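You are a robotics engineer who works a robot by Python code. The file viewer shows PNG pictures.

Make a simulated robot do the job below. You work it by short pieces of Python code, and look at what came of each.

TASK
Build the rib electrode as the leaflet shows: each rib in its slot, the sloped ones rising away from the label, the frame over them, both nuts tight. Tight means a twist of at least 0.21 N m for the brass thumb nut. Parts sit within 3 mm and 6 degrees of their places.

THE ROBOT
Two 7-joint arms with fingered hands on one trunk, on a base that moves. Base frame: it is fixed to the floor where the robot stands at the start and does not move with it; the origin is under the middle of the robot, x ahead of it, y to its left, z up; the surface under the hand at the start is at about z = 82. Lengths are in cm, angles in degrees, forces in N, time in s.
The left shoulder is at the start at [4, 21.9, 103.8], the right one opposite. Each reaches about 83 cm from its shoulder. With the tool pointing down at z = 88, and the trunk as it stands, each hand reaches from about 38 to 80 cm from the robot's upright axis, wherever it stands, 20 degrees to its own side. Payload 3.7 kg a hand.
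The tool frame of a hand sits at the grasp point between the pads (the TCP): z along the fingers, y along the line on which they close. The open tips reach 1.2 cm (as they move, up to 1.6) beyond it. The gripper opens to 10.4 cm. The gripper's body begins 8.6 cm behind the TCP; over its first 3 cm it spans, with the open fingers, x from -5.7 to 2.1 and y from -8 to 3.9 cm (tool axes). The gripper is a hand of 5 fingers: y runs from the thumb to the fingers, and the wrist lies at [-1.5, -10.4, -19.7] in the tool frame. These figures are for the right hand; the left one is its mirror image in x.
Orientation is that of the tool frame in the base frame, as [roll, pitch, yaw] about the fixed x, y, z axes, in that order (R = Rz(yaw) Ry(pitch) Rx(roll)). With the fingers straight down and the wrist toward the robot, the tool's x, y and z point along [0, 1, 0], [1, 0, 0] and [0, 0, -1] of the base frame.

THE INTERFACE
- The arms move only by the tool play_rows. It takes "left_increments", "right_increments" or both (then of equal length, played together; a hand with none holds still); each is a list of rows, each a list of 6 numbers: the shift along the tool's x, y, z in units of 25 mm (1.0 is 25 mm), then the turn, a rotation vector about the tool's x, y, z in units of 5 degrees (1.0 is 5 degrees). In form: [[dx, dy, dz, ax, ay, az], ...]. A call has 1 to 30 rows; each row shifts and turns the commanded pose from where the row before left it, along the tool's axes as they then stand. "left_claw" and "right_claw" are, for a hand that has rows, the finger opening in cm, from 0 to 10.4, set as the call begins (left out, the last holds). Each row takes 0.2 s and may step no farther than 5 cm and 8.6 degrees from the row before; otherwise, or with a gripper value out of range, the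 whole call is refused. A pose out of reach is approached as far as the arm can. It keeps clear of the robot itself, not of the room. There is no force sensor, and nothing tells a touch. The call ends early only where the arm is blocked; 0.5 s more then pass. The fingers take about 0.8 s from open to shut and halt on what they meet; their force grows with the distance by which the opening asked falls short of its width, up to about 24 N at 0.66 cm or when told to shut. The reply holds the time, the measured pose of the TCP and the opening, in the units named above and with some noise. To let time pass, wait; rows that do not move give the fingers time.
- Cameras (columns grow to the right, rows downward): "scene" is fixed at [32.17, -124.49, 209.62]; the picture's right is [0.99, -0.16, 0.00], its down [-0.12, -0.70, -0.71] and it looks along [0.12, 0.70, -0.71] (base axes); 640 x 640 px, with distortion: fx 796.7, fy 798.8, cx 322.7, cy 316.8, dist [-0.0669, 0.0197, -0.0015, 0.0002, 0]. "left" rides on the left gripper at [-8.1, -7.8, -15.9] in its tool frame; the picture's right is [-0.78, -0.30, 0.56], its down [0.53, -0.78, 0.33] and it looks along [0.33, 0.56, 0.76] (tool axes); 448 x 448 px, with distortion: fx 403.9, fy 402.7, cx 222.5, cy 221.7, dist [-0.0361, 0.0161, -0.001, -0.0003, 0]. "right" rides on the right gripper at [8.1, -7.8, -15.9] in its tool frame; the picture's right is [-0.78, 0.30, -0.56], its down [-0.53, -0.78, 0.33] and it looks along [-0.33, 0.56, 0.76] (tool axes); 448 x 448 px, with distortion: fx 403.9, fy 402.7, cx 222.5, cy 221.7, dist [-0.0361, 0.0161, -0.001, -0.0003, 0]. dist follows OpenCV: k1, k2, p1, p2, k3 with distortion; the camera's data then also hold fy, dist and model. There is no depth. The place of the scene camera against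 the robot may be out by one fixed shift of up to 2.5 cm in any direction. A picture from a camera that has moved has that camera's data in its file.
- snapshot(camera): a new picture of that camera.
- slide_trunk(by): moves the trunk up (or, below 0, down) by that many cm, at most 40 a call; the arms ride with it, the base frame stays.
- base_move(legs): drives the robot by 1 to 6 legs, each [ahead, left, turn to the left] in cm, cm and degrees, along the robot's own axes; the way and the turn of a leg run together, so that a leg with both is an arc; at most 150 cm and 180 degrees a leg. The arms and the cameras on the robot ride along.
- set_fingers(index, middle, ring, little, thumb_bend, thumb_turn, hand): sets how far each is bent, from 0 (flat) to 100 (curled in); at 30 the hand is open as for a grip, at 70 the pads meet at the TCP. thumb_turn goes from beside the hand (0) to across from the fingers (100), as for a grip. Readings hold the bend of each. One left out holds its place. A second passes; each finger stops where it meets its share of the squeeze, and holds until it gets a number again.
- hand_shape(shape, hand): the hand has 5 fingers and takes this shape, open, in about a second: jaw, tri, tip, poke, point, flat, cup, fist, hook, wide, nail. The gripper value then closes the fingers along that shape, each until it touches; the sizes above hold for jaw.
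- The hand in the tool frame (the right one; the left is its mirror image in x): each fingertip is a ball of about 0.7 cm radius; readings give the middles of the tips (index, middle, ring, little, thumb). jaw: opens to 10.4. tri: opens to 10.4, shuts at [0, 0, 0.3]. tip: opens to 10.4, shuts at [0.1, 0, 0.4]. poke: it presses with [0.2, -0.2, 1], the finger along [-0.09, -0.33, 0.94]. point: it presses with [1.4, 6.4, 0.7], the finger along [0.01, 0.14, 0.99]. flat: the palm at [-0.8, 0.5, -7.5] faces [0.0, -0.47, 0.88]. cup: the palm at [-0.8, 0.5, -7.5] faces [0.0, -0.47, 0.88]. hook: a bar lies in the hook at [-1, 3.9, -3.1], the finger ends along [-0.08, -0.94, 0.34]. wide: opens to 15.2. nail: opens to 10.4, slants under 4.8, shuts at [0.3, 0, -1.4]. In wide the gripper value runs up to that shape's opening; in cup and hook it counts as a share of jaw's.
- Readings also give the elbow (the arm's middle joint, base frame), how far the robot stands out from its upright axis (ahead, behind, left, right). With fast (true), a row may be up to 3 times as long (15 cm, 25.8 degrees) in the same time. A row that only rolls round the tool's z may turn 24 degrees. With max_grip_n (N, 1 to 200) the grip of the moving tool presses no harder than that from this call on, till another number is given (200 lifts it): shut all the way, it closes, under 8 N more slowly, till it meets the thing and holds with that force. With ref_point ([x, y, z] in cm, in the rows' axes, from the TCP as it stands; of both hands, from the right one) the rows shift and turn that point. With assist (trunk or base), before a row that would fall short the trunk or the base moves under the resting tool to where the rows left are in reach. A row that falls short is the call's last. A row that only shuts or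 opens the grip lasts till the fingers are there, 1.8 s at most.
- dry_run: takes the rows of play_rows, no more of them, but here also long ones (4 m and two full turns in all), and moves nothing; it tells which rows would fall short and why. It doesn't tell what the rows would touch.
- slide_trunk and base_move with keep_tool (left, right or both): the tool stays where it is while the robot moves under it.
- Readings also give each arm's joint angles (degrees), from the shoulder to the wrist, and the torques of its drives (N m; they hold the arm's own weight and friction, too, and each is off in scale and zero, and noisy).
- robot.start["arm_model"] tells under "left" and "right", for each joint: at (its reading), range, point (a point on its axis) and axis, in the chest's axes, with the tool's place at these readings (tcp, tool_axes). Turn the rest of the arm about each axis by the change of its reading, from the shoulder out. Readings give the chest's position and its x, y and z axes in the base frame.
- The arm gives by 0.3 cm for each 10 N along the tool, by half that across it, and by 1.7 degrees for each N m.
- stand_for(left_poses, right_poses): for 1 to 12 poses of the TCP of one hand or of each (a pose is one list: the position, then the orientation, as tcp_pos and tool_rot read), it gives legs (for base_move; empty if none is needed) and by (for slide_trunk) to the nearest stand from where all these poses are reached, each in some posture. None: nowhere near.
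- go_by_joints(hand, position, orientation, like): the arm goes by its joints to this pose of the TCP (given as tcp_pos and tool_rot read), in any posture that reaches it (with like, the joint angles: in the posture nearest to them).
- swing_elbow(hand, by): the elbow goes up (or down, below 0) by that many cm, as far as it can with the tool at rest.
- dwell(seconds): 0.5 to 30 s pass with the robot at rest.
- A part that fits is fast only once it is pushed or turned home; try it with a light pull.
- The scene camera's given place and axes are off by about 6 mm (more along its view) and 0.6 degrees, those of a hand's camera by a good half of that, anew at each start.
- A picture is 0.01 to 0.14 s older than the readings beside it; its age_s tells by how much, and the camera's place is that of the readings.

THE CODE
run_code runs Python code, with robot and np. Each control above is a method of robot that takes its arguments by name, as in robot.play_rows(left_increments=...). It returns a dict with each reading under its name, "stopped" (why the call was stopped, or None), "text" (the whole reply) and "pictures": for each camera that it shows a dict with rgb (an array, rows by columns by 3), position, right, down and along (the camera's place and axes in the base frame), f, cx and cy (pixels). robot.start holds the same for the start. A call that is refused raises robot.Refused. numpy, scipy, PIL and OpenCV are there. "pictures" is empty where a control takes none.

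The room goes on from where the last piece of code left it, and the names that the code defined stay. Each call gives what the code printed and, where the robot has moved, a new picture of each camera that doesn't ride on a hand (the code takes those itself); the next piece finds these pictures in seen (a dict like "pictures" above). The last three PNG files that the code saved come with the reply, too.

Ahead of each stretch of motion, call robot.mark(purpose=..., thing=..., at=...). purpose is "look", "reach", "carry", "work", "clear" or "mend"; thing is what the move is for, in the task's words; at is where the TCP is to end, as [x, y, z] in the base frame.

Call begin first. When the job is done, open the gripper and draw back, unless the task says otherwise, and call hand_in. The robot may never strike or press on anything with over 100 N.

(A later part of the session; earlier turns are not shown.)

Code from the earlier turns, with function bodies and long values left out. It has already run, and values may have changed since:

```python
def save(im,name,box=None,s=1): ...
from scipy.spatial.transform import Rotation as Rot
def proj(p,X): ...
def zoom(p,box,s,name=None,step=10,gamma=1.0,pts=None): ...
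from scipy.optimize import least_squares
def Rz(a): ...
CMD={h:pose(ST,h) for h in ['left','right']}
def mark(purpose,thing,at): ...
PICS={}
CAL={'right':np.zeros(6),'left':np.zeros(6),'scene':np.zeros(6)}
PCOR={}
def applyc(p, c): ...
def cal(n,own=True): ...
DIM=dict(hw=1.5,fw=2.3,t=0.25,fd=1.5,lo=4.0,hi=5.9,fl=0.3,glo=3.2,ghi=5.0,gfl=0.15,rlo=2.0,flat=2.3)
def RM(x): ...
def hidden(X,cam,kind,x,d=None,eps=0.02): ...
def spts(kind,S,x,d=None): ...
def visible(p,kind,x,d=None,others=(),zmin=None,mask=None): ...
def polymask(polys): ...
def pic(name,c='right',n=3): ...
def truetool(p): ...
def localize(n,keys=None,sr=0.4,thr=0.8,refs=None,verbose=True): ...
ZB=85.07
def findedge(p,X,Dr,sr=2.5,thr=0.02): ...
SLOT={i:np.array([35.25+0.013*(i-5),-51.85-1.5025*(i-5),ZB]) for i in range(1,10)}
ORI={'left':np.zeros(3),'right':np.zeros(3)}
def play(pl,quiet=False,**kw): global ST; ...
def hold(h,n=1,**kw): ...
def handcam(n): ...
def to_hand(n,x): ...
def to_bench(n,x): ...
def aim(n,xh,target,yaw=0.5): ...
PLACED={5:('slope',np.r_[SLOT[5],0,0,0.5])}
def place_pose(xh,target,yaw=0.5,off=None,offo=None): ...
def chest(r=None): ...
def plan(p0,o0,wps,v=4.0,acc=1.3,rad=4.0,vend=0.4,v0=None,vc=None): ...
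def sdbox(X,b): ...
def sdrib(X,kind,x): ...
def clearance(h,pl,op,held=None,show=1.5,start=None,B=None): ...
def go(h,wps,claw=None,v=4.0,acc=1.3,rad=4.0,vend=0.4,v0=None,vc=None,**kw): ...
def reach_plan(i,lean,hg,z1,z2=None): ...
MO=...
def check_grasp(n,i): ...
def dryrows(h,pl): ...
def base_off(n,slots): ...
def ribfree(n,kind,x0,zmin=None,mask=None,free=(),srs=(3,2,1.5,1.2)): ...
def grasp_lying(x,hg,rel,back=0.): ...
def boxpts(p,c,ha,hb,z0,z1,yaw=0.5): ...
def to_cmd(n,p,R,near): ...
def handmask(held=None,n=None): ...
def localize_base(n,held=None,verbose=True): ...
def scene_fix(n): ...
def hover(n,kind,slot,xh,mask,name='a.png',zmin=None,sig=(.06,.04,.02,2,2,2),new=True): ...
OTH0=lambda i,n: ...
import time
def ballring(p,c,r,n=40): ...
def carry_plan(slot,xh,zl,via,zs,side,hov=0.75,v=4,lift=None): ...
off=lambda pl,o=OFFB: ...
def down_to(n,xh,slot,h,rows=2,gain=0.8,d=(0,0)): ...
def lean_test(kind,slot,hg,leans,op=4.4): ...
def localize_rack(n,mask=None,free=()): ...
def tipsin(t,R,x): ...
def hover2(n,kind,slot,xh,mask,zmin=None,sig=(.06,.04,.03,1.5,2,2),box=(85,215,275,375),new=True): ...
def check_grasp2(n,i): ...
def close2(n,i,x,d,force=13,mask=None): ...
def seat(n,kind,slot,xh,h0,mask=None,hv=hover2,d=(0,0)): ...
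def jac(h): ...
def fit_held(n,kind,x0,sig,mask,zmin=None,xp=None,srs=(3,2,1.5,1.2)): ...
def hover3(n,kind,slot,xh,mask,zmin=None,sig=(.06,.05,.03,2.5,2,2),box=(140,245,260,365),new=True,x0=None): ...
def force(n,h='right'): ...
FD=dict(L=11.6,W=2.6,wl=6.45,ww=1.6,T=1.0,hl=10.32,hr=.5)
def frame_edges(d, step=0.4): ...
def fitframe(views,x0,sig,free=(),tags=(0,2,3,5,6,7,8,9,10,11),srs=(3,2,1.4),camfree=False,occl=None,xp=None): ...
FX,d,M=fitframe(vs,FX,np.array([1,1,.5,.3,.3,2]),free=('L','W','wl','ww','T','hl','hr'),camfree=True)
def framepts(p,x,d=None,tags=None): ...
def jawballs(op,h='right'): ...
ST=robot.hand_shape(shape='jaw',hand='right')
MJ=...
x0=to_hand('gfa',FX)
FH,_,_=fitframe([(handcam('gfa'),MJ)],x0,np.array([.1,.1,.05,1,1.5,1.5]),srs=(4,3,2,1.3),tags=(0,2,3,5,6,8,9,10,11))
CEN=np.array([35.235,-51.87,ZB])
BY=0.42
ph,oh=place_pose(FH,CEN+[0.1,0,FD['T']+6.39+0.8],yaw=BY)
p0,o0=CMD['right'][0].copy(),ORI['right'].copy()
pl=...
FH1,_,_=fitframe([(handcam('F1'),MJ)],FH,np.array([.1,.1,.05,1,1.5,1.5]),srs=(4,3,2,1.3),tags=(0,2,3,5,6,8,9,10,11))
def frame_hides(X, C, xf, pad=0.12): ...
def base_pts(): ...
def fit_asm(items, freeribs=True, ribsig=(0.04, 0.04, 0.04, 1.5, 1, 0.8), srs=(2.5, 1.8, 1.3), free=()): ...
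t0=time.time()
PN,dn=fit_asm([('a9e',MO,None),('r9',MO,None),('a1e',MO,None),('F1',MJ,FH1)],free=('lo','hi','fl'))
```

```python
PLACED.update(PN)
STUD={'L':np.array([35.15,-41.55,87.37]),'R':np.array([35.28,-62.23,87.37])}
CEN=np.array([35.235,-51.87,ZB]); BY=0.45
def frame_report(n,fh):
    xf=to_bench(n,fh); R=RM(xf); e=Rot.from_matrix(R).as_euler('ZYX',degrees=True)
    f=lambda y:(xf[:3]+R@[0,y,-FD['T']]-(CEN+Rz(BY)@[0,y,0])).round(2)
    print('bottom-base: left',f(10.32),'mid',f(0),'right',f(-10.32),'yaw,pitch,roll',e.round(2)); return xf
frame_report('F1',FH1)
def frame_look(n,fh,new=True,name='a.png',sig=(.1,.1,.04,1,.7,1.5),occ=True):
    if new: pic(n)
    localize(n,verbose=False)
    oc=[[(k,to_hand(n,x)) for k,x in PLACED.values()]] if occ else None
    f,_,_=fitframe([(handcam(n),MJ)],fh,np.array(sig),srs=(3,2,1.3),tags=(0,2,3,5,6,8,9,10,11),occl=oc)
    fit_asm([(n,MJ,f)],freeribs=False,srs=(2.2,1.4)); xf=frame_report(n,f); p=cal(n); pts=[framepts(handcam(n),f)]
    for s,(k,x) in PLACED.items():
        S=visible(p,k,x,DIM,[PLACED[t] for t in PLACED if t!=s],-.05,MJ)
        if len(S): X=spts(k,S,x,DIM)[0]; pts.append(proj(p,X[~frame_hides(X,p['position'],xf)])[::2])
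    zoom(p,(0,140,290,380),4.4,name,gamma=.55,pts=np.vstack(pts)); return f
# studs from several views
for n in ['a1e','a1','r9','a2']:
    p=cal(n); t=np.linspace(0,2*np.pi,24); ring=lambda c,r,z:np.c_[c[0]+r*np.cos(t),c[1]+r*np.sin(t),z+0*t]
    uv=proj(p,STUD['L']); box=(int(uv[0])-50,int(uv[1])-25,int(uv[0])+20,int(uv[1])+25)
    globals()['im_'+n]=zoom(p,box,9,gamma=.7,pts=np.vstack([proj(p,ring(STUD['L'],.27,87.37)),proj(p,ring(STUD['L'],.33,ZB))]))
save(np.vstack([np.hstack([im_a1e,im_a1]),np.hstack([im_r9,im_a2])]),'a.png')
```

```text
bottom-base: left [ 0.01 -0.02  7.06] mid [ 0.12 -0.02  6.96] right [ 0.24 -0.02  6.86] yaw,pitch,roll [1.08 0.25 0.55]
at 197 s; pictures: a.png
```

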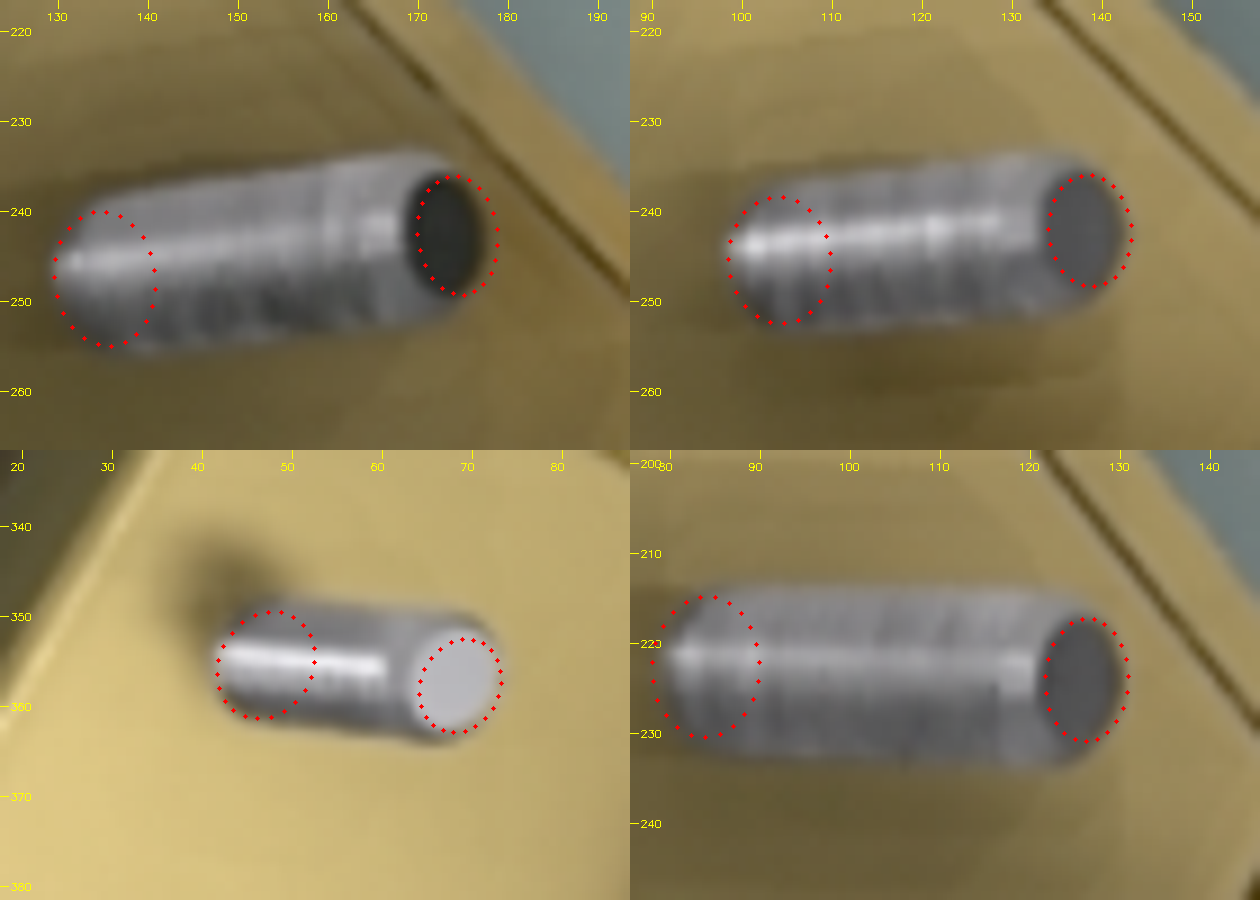

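```python
STUD['L']=np.array([35.17,-41.53,87.33])
def frame_to(n,fh,h,d=(0,0),gain=.7,og=1.0,rows=3,early=1.8):
    p,o=aim(n,fh,CEN+[d[0],d[1],FD['T']+h],yaw=BY); p0,o0=CMD['right'][0],ORI['right']
    p[:2]=p0[:2]+gain*(p[:2]-p0[:2]); o=o0+og*(o-o0); print('move',(p-p0).round(2),(o-o0).round(2))
    w=np.linspace(0,1,rows+1)[1:]; wl=np.minimum(1,w*early)
    return [(np.r_[p0[:2]+(p-p0)[:2]*b,p0[2]+(p-p0)[2]*a],o0+(o-o0)*b) for a,b in zip(w,wl)]
play({'right':frame_to('F1',FH1,4.7,d=(0.17,0),rows=4,og=.8)})
FH2=frame_look('F2',FH1); force('F1')
```

```text
move [ 0.03  0.02 -2.26] [-0.51  0.44 -0.19]
right t 198.5 cmd [ 35.4  -51.93  91.05] yaw 1.3 err [ 0.08  0.22 -0.12] [ 0.3 -0.   0.1] grip 4.44 q [90, 86, -99, 134, -126, 60, -124]
F2 tool by camera [ 35.53 -51.83  90.78] -cmd [ 0.13  0.1  -0.27] [ 0.21 -0.03  0.1 ]
frame [-0.03 -0.19 -0.03 -0.09 -0.53 -0.98] +- [0.01 0.01 0.02 0.13 0.35 0.07] {} [(128, 0.18)]
n 337 med 0.23 {}
F2 -cmd [ 0.08  0.18 -0.33] [ 0.22 -0.02  0.1 ]
bottom-base: left [ 0.23 -0.07  4.75] mid [ 0.22 -0.07  4.72] right [ 0.22 -0.07  4.69] yaw,pitch,roll [0.42 0.17 0.16]
force on tool [ 4.6  2.4 -2.3]
at 199 s; pictures: scene, a.png
```

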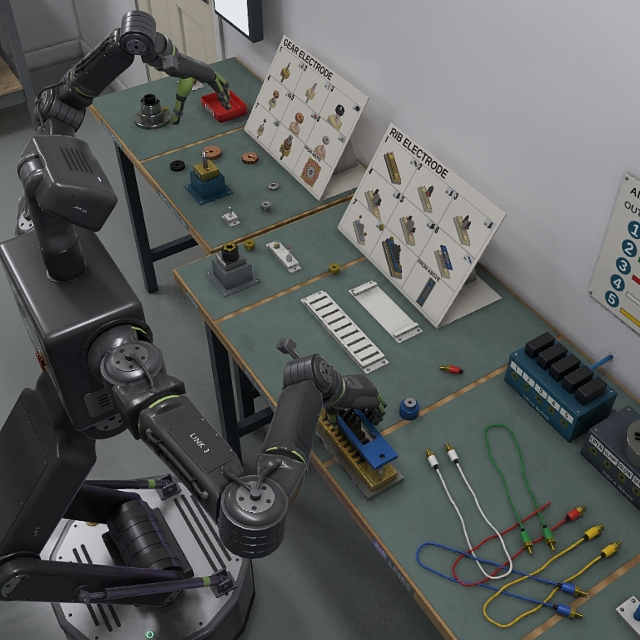

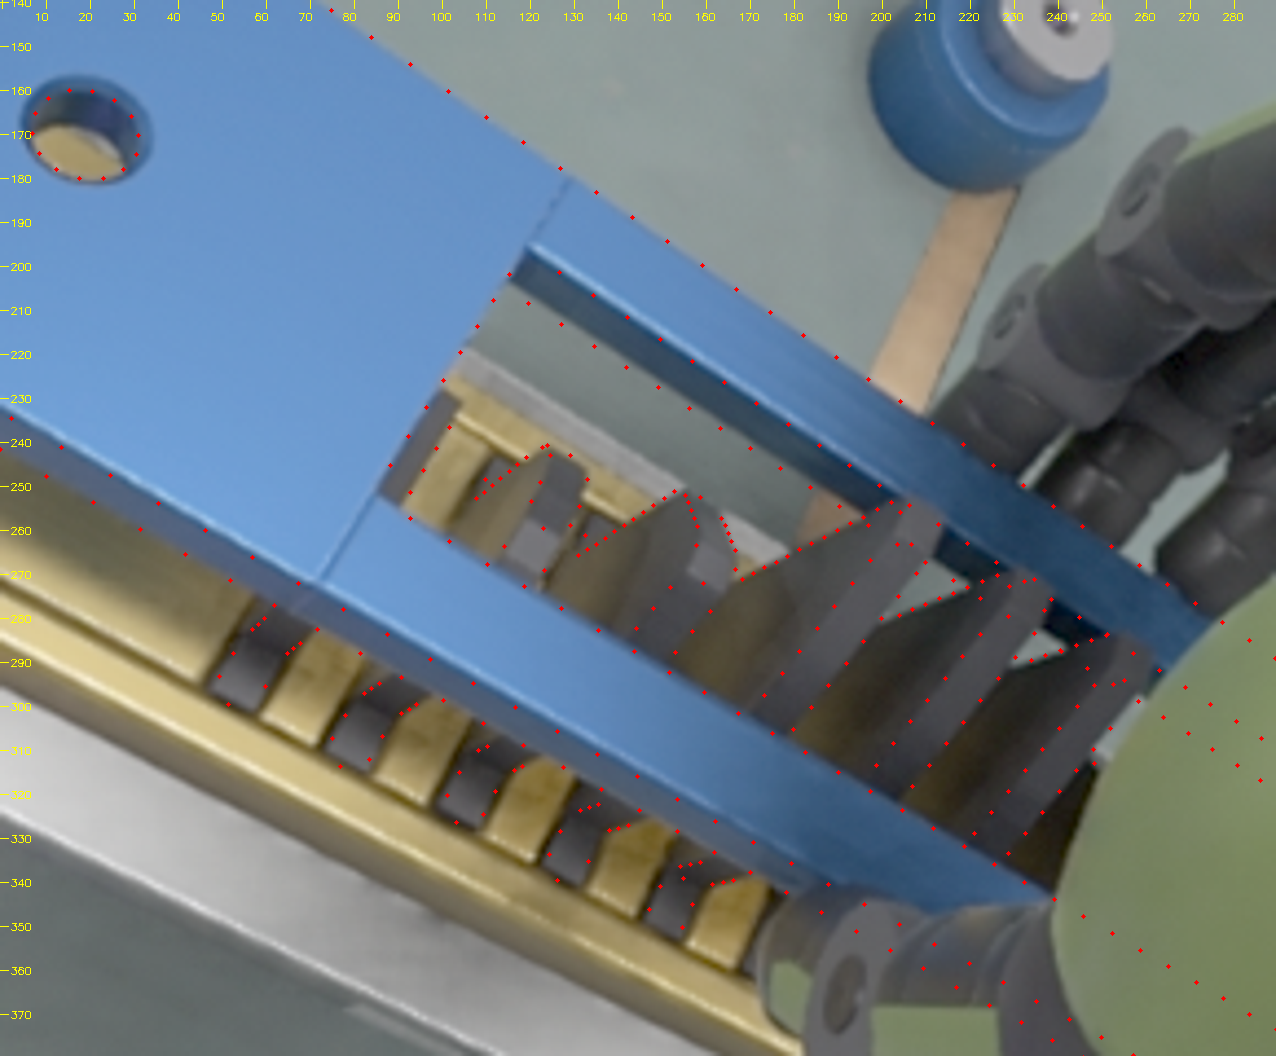

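```python
play({'right':frame_to('F2',FH2,2.75,d=(0.02,0),gain=.65,rows=4,og=.0,early=4)})
FH3=frame_look('F3',FH2); force('F2')
```

```text
move [-0.13  0.05 -1.97] [0. 0. 0.]
right t 199.7 cmd [ 35.27 -51.89  89.08] yaw 1.3 err [-0.06  0.25 -0.26] [ 0.3 -0.1  0.2] grip 4.44 q [87, 86, -101, 134, -130, 58, -122]
F3 tool by camera [ 35.27 -51.69  88.83] -cmd [-0.    0.2  -0.25] [0.26 0.09 0.21]
frame [-0.04 -0.2  -0.02 -0.48 -0.33 -1.55] +- [0.01 0.01 0.02 0.13 0.37 0.07] {} [(108, 0.16)]
n 254 med 0.24 {}
F3 -cmd [-0.04  0.22 -0.32] [0.25 0.09 0.21]
bottom-base: left [ 0.04 -0.    2.73] mid [-0.05 -0.01  2.77] right [-0.13 -0.01  2.81] yaw,pitch,roll [-0.03  0.48 -0.2 ]
force on tool [-1.7 -0.9  0.9]
at 200 s; pictures: scene, a.png
```

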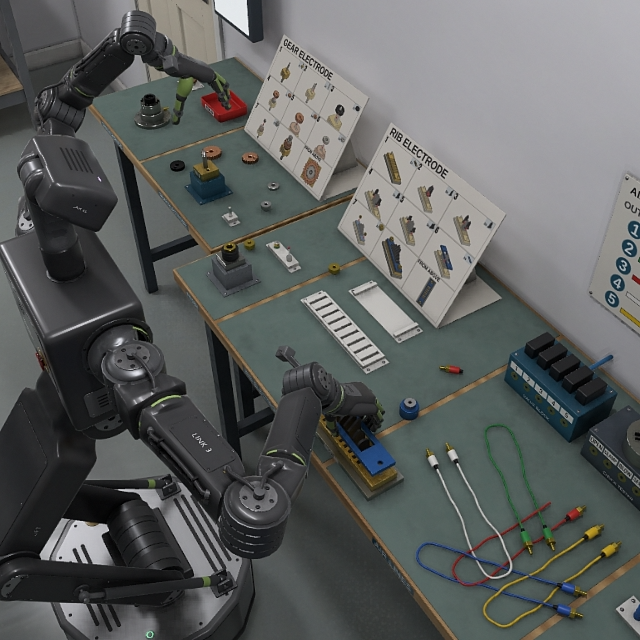

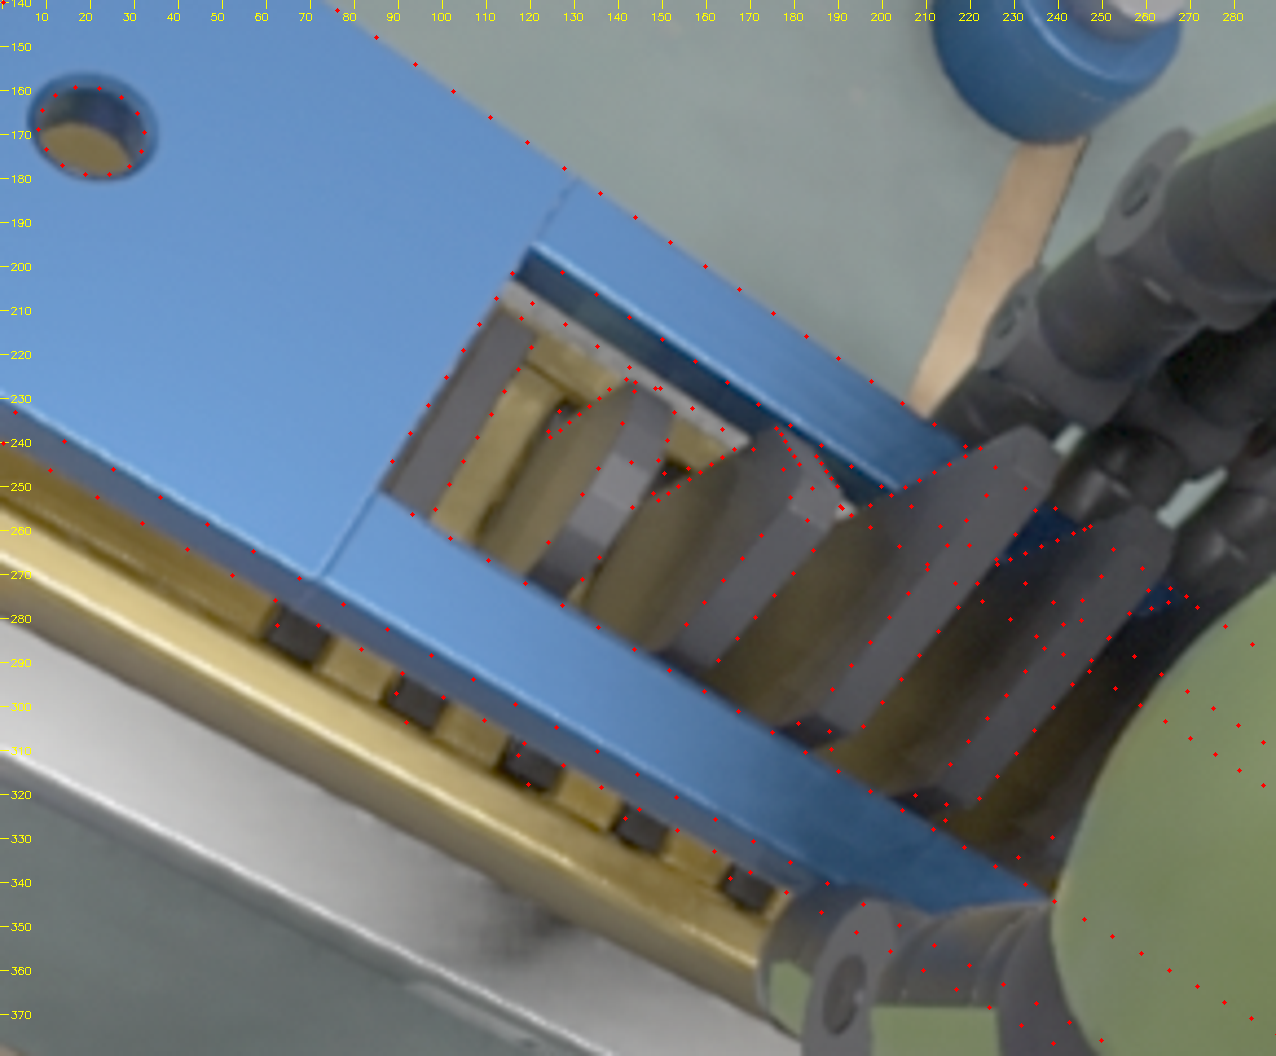

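```python
play({'right':frame_to('F3',FH3,1.7,d=(0.0,0),gain=.6,rows=4,og=.85,early=4)})
FH4=frame_look('F4',FH3); force('F3')
zoom(cal('F4'),(0,145,50,195),12,'b.png',gamma=.6);
```

```text
move [ 0.02  0.   -1.07] [ 0.41 -0.16 -0.41]
right t 200.9 cmd [ 35.29 -51.89  88.01] yaw 1.7 err [ 0.    0.3  -0.18] [-0.2 -0.1 -0.1] grip 4.44 q [86, 85, -102, 133, -133, 56, -120]
F4 tool by camera [ 35.4  -51.68  87.78] -cmd [ 0.11  0.2  -0.23] [-0.23 -0.01 -0.08]
frame [-0.05 -0.2  -0.02 -0.85 -0.46 -1.3 ] +- [0.01 0.01 0.02 0.14 0.39 0.07] {} [(110, 0.2)]
n 282 med 0.30 {}
F4 -cmd [ 0.01  0.21 -0.3 ] [-0.23  0.   -0.1 ]
bottom-base: left [ 0.05 -0.02  1.56] mid [ 0.03 -0.02  1.72] right [ 0.   -0.02  1.88] yaw,pitch,roll [ 0.33 -0.15 -0.88]
force on tool [ 4.3  1.2 -2.7]
at 201 s; pictures: scene, a.png, b.png
```

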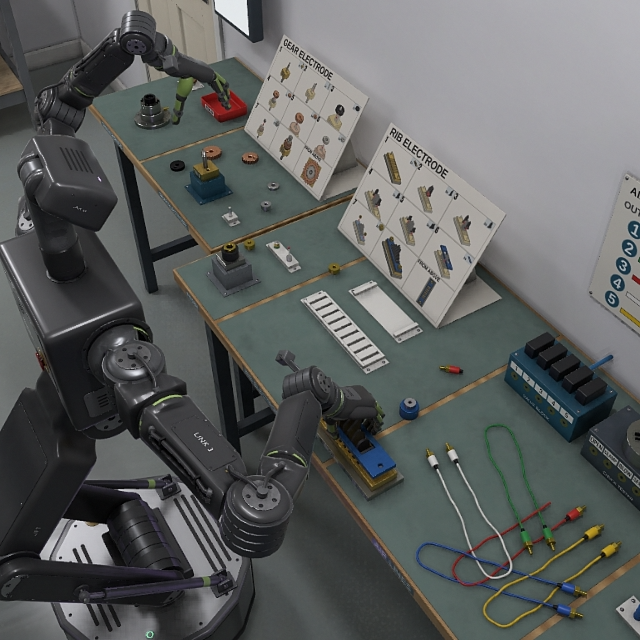

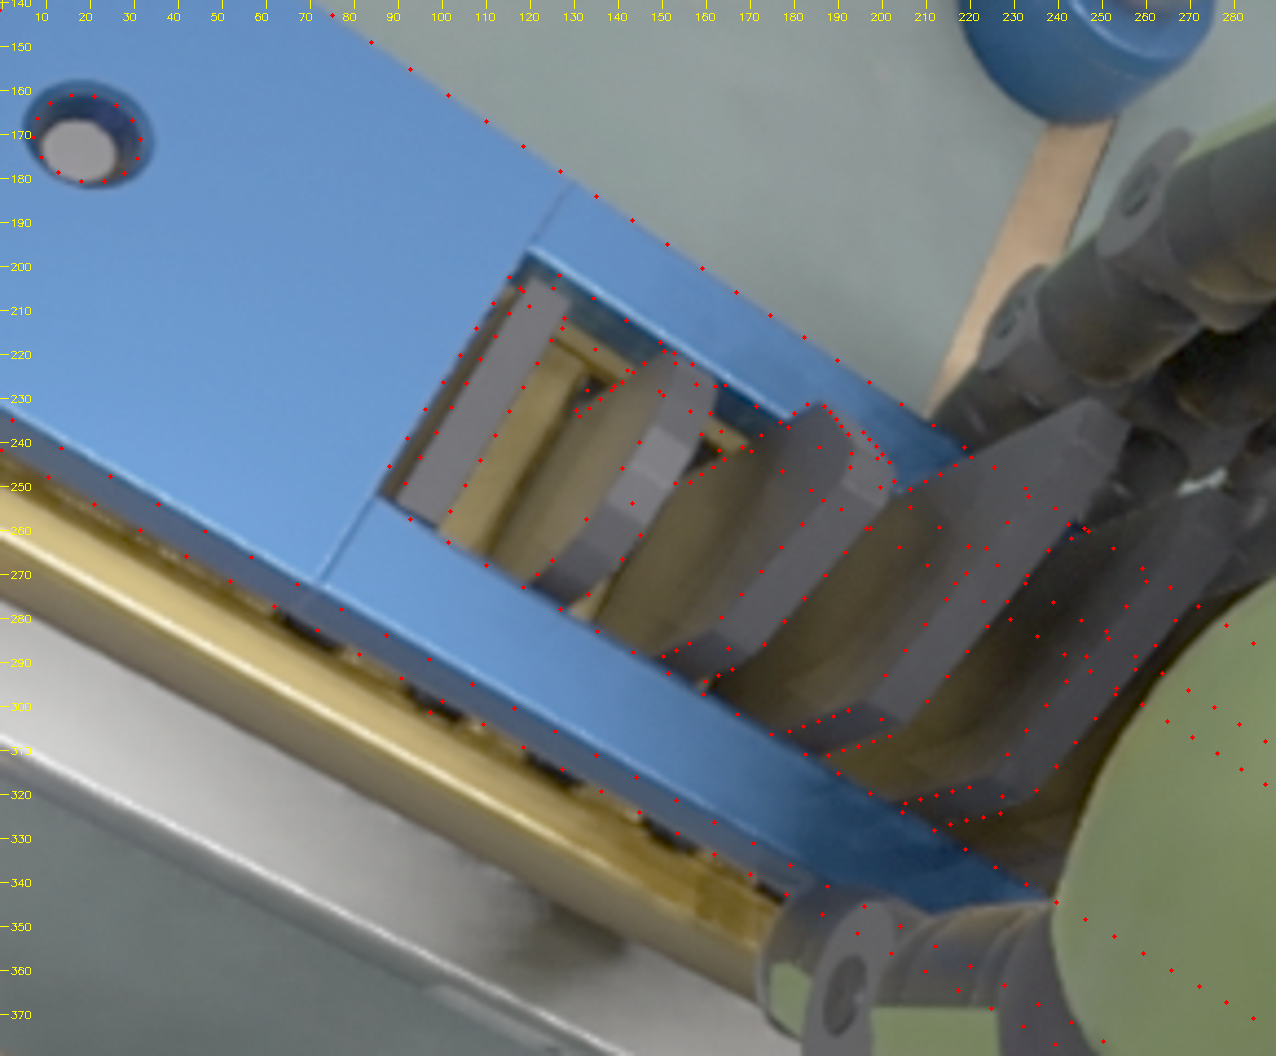

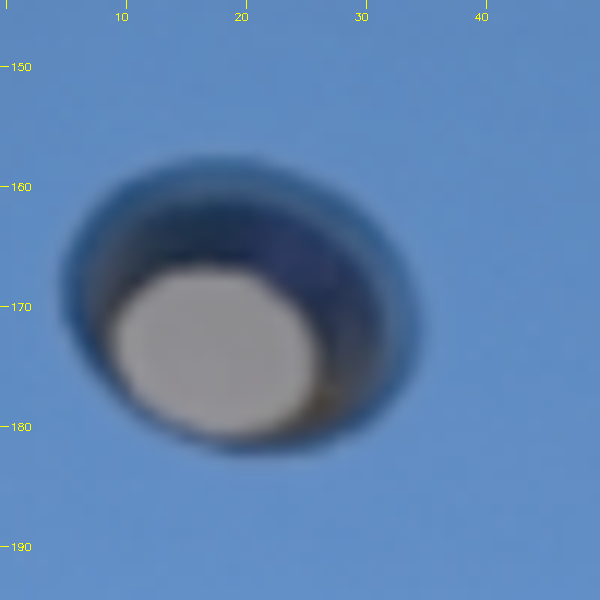

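```python
a=zoom(cal('F4'),(340,360,390,410),12,gamma=.6); b=zoom(cal('F3'),(340,360,390,410),12,gamma=.6)
s=pic('S11','scene',4); c=zoom(s,(355,440,405,490),12,gamma=.7,pts=proj(cal('S11'),STUD['R']))
save(np.hstack([a,b,c]),'a.png',s=.8)
```

```text
at 201 s; pictures: a.png
```

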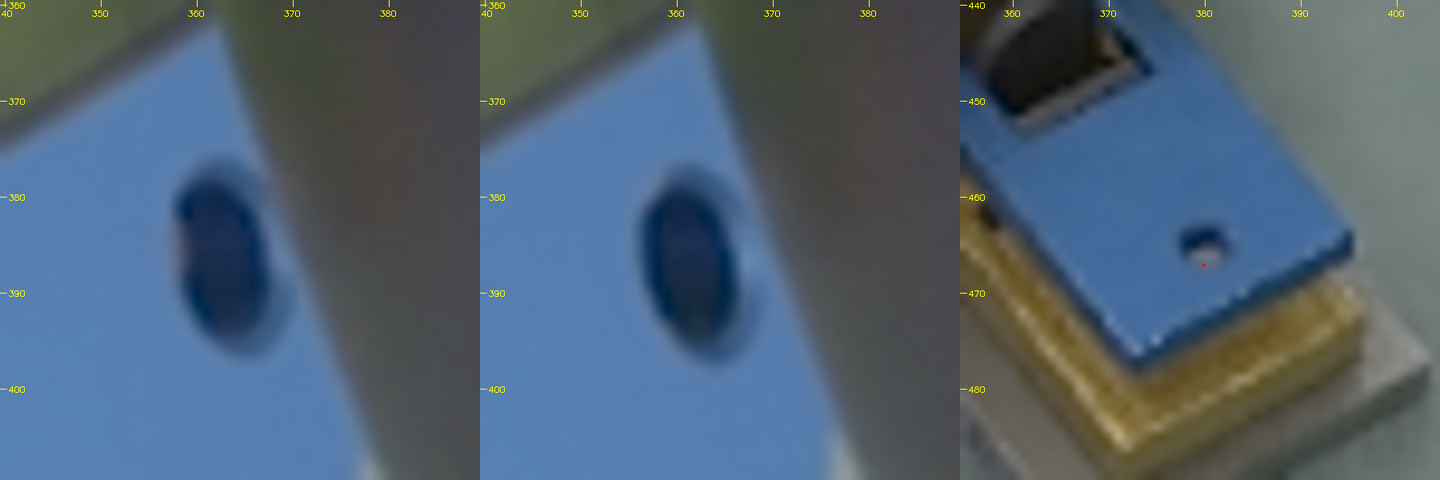

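```python
play({'right':frame_to('F4',FH4,0.1,d=(0.02,-0.02),gain=.3,rows=4,og=.6,early=3)})
FH5=frame_look('F5',FH4); force('F3')
```

```text
move [-0.   -0.   -1.62] [ 0.08 -0.53  0.08]
right t 202.2 cmd [ 35.29 -51.89  86.39] yaw 1.8 err [-0.02  0.22 -0.18] [-0.   0.  -0.2] grip 4.45 q [84, 85, -103, 132, -136, 54, -118]
F5 tool by camera [ 35.38 -51.9   86.05] -cmd [ 0.08 -0.01 -0.34] [-0.13  0.19 -0.08]
frame [-0.05 -0.2   0.   -1.3  -0.96 -1.67] +- [0.01 0.01 0.02 0.17 0.45 0.08] {} [(100, 0.22)]
n 307 med 0.30 {}
F5 -cmd [ 0.05  0.22 -0.3 ] [-0.12  0.18 -0.07]
bottom-base: left [ 0.15 -0.02 -0.  ] mid [ 0.07 -0.02  0.12] right [ 0.   -0.02  0.24] yaw,pitch,roll [ 0.06 -0.38 -0.68]
force on tool [ 5.9 -0.1 -2.6]
at 202 s; pictures: scene, a.png
```

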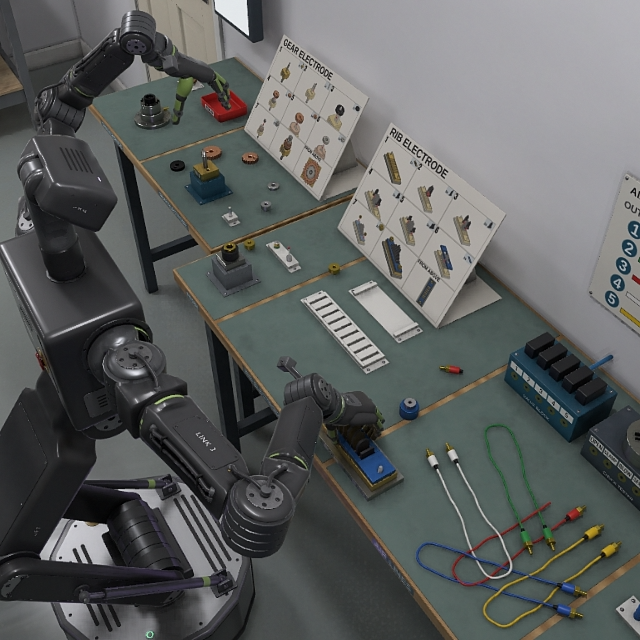

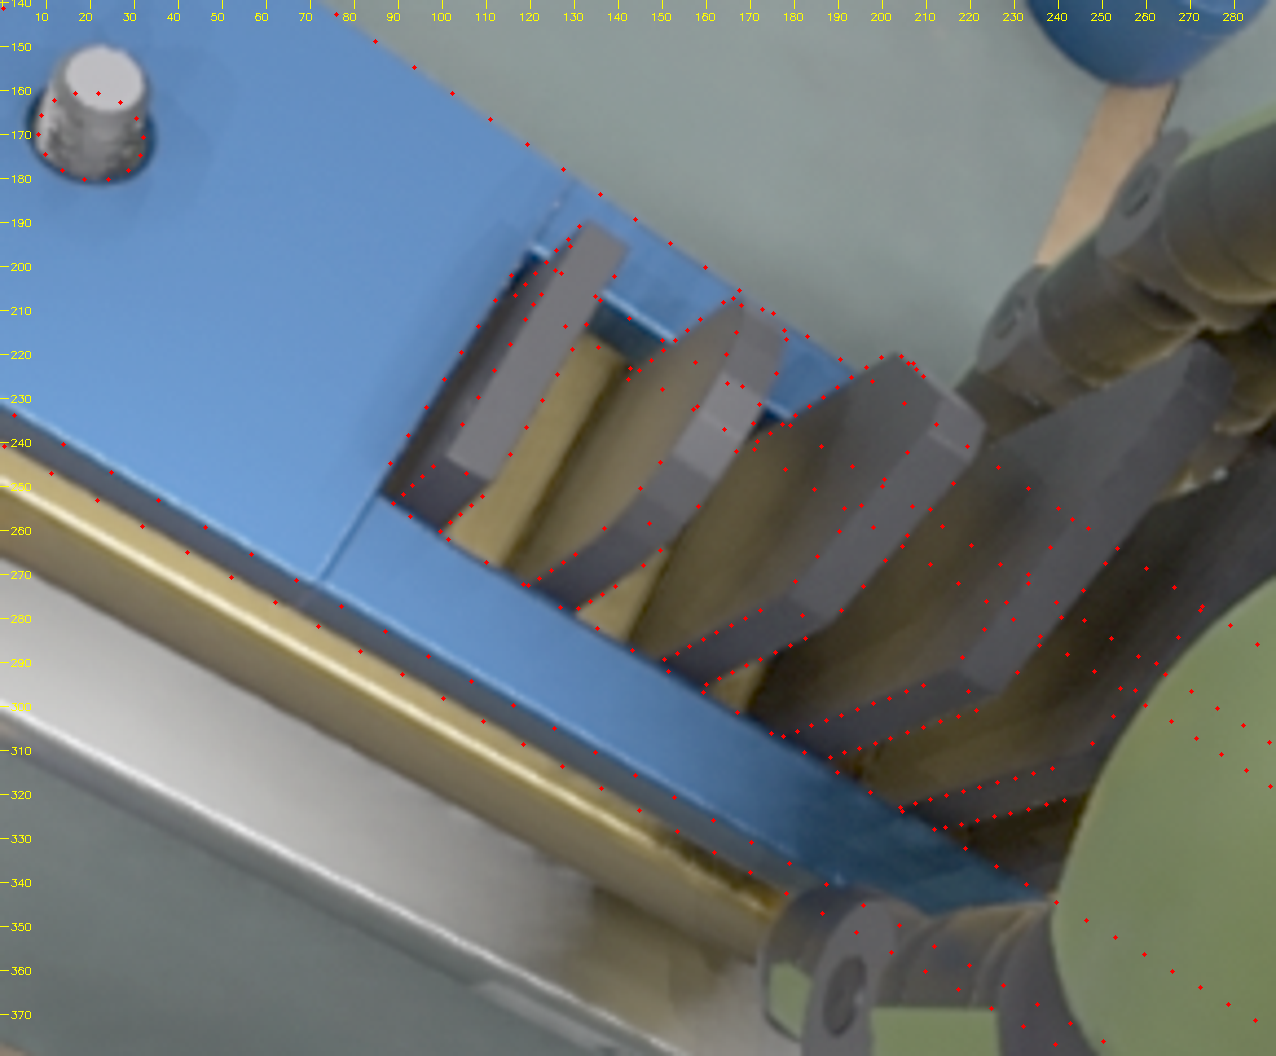

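```python
mark('clear','frame',CMD['right'][0]+[0,0,9])
hold('right',right_claw=6.8)
MJO=MJ|polymask([[(215,225),(240,195),(300,230),(300,262),(260,262)],[(160,360),(200,345),(240,350),(260,420),(200,425),(160,400)]])
MJ0=MJ; MJ=MJO
FH6=frame_look('F6',FH5,sig=(.1,.1,.1,1,1,1.5)); MJ=MJ0
s=pic('S12','scene',4); zoom(s,(290,380,420,500),8,'b.png',gamma=.7)
save(PICS['F6']['rgb'],'c.png',s=2.2)
```

```text
right t 203.3 cmd [ 35.29 -51.89  86.39] yaw 1.8 err [-0.03  0.34 -0.37] [-0.   0.1 -0.2] grip 7.08 q [83, 85, -103, 132, -136, 54, -118]
F6 tool by camera [ 35.39 -51.7   85.98] -cmd [ 0.09  0.19 -0.41] [-0.13  0.14 -0.16]
frame [-0.03 -0.24  0.09 -1.08 -1.08 -1.63] +- [0.01 0.01 0.03 0.18 0.51 0.08] {} [(96, 0.23)]
n 300 med 0.30 {}
F6 -cmd [ 0.03  0.27 -0.4 ] [-0.14  0.15 -0.15]
bottom-base: left [ 0.15 -0.    0.02] mid [0.07 0.   0.11] right [-0.01  0.    0.2 ] yaw,pitch,roll [ 0.01 -0.53 -0.49]
at 203 s; pictures: scene, a.png, b.png, c.png
```

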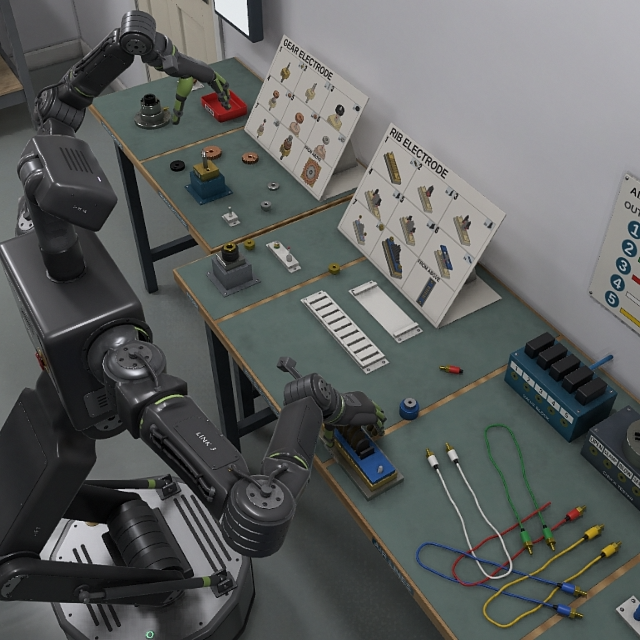

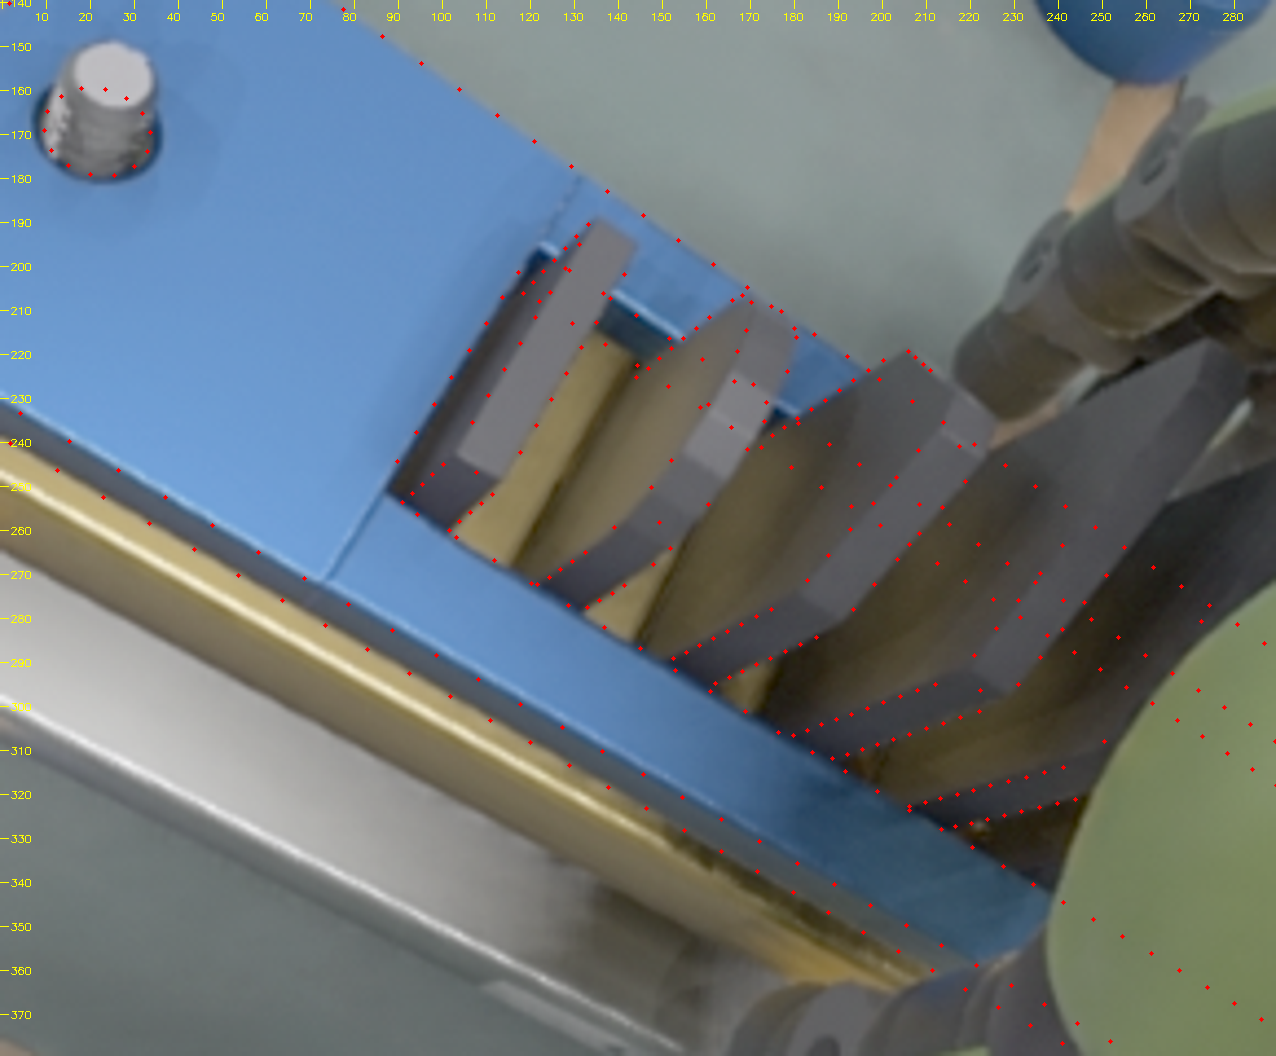

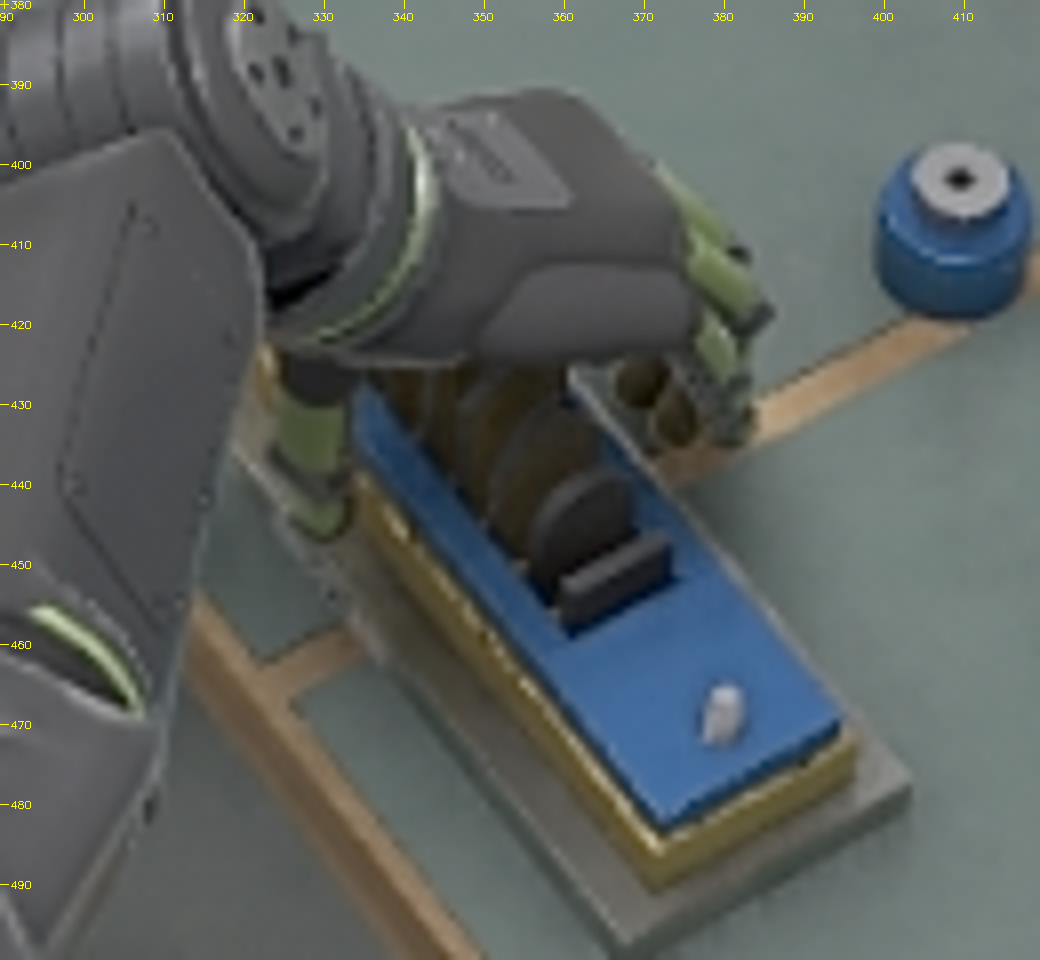

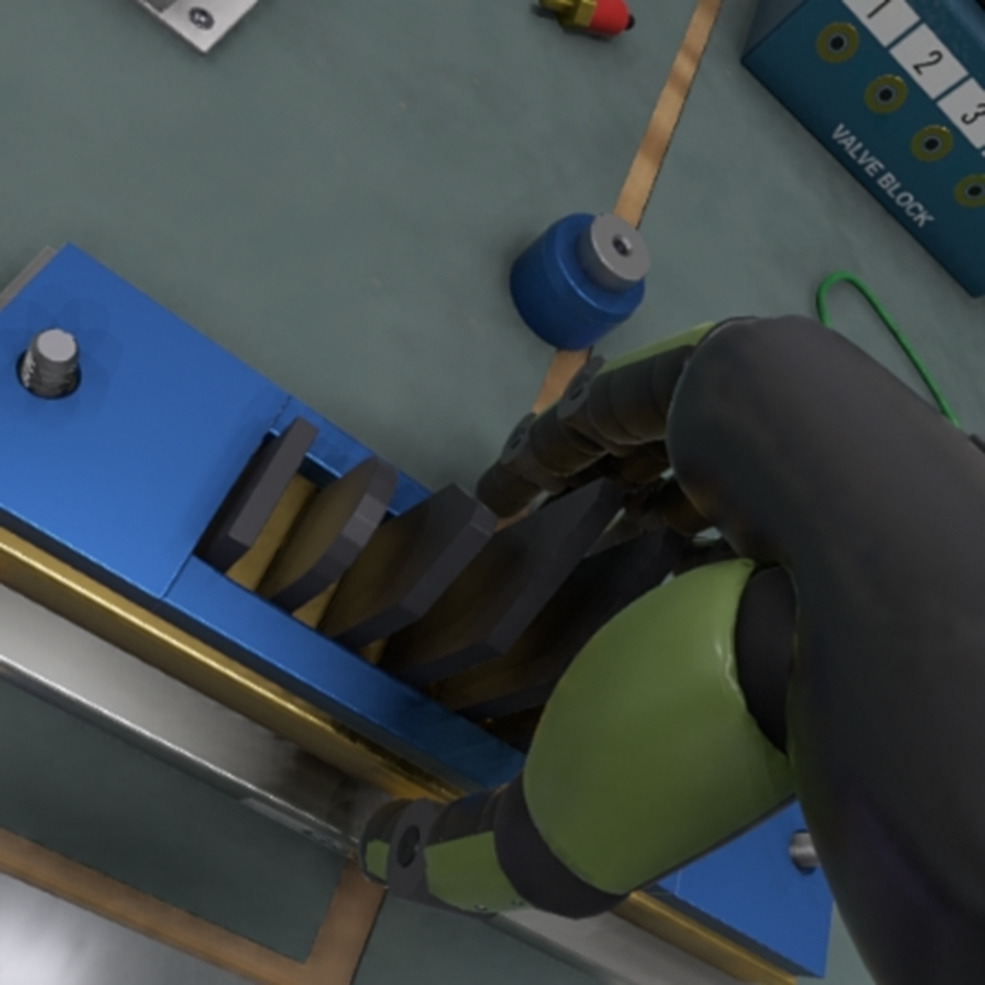

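```python
NUT={1:np.array([60.14,-7.3]),2:np.array([47.22,11.53])}
def cylpts(p,c,r,z0,z1,n=28):
    t=np.linspace(0,2*np.pi,n,endpoint=False); f=lambda r,z:np.c_[c[0]+r*np.cos(t),c[1]+r*np.sin(t),z+0*t]
    return np.vstack([proj(p,f(r,z1)),proj(p,f(r,z0)),proj(p,f(.42,z1))[::2]])
ims=[]
for k in (1,2):
  for n,p in PICS.items():
    if 'cam' not in p or p['cam']=='scene': continue
    uv=proj(cal(n),np.r_[NUT[k],83.]); 
    if (uv>10).all() and (uv<438).all(): print(k,n,uv.round(),round(float(np.linalg.norm(cal(n)['position']-np.r_[NUT[k],83.])),1))
def nutim(n,k,hw=32,s=8,r=1.37,z1=83.6):
    p=cal(n); uv=proj(p,np.r_[NUT[k],82.9]).round().astype(int); return zoom(p,(uv[0]-hw,uv[1]-hw,uv[0]+hw,uv[1]+hw),s,gamma=.7,pts=cylpts(p,NUT[k],r,82.0,z1))
save(np.hstack([nutim('g1',1,40,8),nutim('R1',1,20,16)]),'a.png')
```

```text
1 hl [434. 109.] 55.4
1 L0 [280. 238.] 53.7
1 L1 [282. 194.] 56.0
1 h2 [14. 59.] 28.5
1 g4 [15. 49.] 27.4
1 h3 [ 17. 124.] 31.3
1 g4b [ 17. 109.] 30.0
1 g4c [ 19. 118.] 30.3
1 p2 [106. 122.] 27.1
1 p2b [104. 119.] 27.2
1 g2a [106. 120.] 27.2
1 g1 [145. 119.] 25.0
1 g1a [144. 118.] 25.1
2 hl [345. 279.] 49.2
2 L0 [251. 423.] 52.5
2 L1 [202. 342.] 56.8
at 203 s; pictures: a.png
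```

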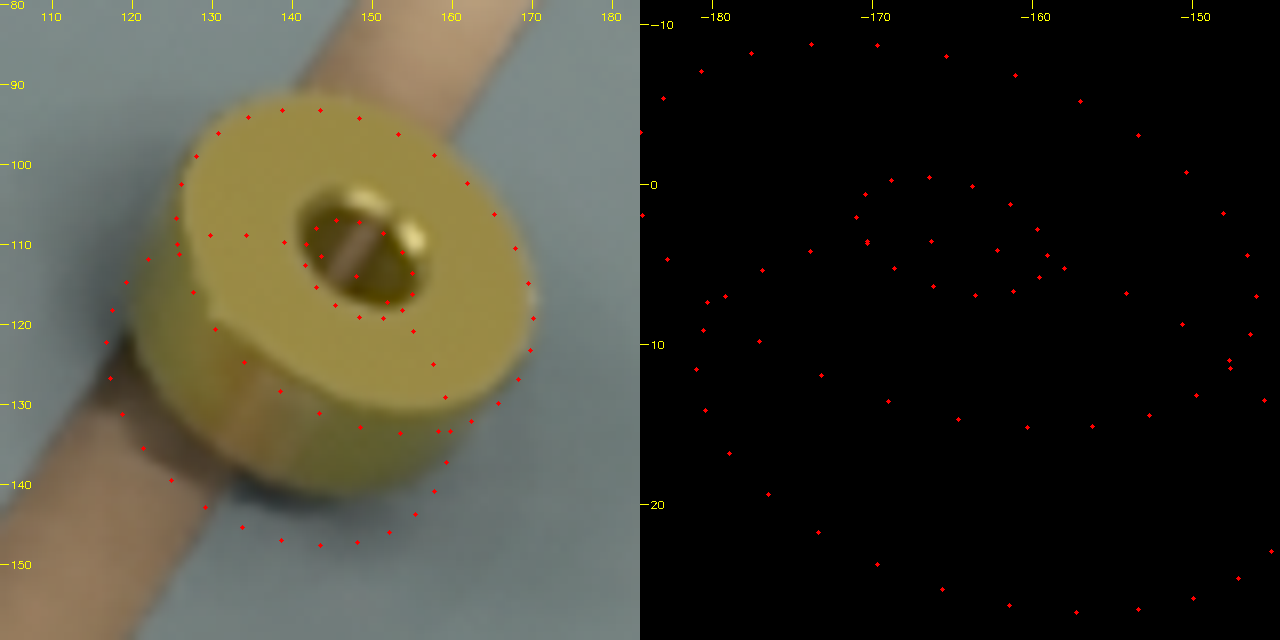

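```python
ND=dict(r=1.35,h=1.2,rh=.52)
def nut_edges(x,d,C,n=40):
    # x: centre of the top face + rotvec; returns visible edge points of a knurled head seen from C
    t=np.linspace(0,2*np.pi,n,endpoint=False); u=np.c_[np.cos(t),np.sin(t),0*t]; tg=np.c_[-np.sin(t),np.cos(t),0*t]; R=RM(x)
    X=np.vstack([d['r']*u,d['r']*u-[0,0,d['h']],d['rh']*u]); Dr=np.vstack([tg,tg,tg]); Tg=np.repeat([0,1,2],n)
    Cl=(C-x[:3])@R; face=((Cl-X)*np.vstack([u,u,u])).sum(1)/np.linalg.norm(Cl)
    vis=(Tg==0)|((Tg==1)&(face>.08))|((Tg==2)&(face>-.1)&(np.arange(3*n)%2==0))
    return x[:3]+X@R.T,Dr@R.T,vis,Tg
def fitnut(views,x0,sig,free=(),srs=(4,2.5,1.5),xp=None):
    x=np.array(x0,float); d=dict(ND); xp=np.array(x0 if xp is None else xp,float); nf=len(free)
    for sr in srs:
        M=[]
        for p,mask in views:
            X,Dr,vis,Tg=nut_edges(x,d,p['position']); uv=proj(p,X); N=p['rgb'].shape[0]; ui=np.clip(uv.round().astype(int),0,N-1); vis&=(uv>3).all(1)&(uv<N-4).all(1)
            if mask is not None: vis&=~mask[ui[:,1],ui[:,0]]
            I=np.where(vis)[0]; px=p['f']/np.linalg.norm(p['position']-x[:3]); e,nr,ok,w=findedge(p,X[I],Dr[I],max(1.0,sr*min(1,px/16))); M.append((p,I[ok],e[ok],nr[ok],w[ok]))
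        def res(y,raw=False):
            dd=dict(ND); dd.update(zip(free,y[6:])); r=[]
            for p,I,e,nr,w in M:
                q=((proj(p,nut_edges(y[:6],dd,p['position'])[0][I])-e)*nr).sum(1); r.append(q if raw else w*np.sign(q)*np.sqrt(np.log1p((q/.5)**2)))
            if raw: return r
            return np.concatenate(r+[(y[:6]-xp)/sig,(y[6:]-[ND[k] for k in free])/.3])
        s=least_squares(res,np.r_[x,[d[k] for k in free]],max_nfev=20); x=s.x[:6]; d.update(zip(free,s.x[6:]))
    r=res(s.x,True); cov=np.sqrt(np.diag(np.linalg.pinv(s.jac.T@s.jac)))
    print('nut',np.round(x[:5],2).tolist(),'+-',cov[:5].round(2),{k:round(float(d[k]),2) for k in free},[(len(q),round(float(np.median(np.abs(q))),2)) for q in r if len(q)])
    return x,d
def nutpts(p,x,d=None,mask=None):
    X,_,vis,_=nut_edges(x,d or ND,p['position']); uv=proj(p,X[vis])
    if mask is not None: ui=np.clip(uv.round().astype(int),0,447); uv=uv[~mask[ui[:,1],ui[:,0]]]
    return uv
N1,dn=fitnut([(cal(n),None) for n in ['g1','g1a','p2b','g2a','g4c','h3','L0','L1']],[60.25,-7.28,83.7,0,0,0],np.array([.5,.5,.5,.2,.2,.01]),free=('r','h','rh'))
def nutim(n,x,d=None,hw=32,s=8):
    p=cal(n); uv=proj(p,x[:3]-[0,0,.7]).round().astype(int); return zoom(p,(uv[0]-hw,uv[1]-hw,uv[0]+hw,uv[1]+hw),s,gamma=.7,pts=nutpts(p,x,d))
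ND.update(dn)
N2,_=fitnut([(cal(n),None) for n in ['hl','L0','L1']],[47.22,11.53,N1[2],0,0,0],np.array([.5,.5,.03,.2,.2,.01]))
save(np.vstack([np.hstack([nutim('g1',N1,dn,30,8),nutim('p2b',N1,dn,30,8),nutim('L0',N1,dn,20,12)]),np.hstack([nutim('hl',N2,dn,20,12),nutim('L0',N2,dn,20,12),nutim('L1',N2,dn,20,12)])]),'a.png')
```

```text
nut [60.19, -7.25, 83.69, -0.09, -0.03] +- [0.01 0.   0.01 0.17 0.17] {'r': 1.34, 'h': 1.18, 'rh': 0.48} [(68, 0.36), (68, 0.43), (68, 0.16), (68, 0.17), (52, 0.16), (52, 0.14), (68, 0.17), (67, 0.19)]
nut [47.21, 11.59, 83.7, -0.01, -0.01] +- [0.01 0.01 0.03 0.2  0.2 ] {} [(67, 0.18), (17, 0.44), (40, 0.26)]
at 203 s; pictures: a.png
```

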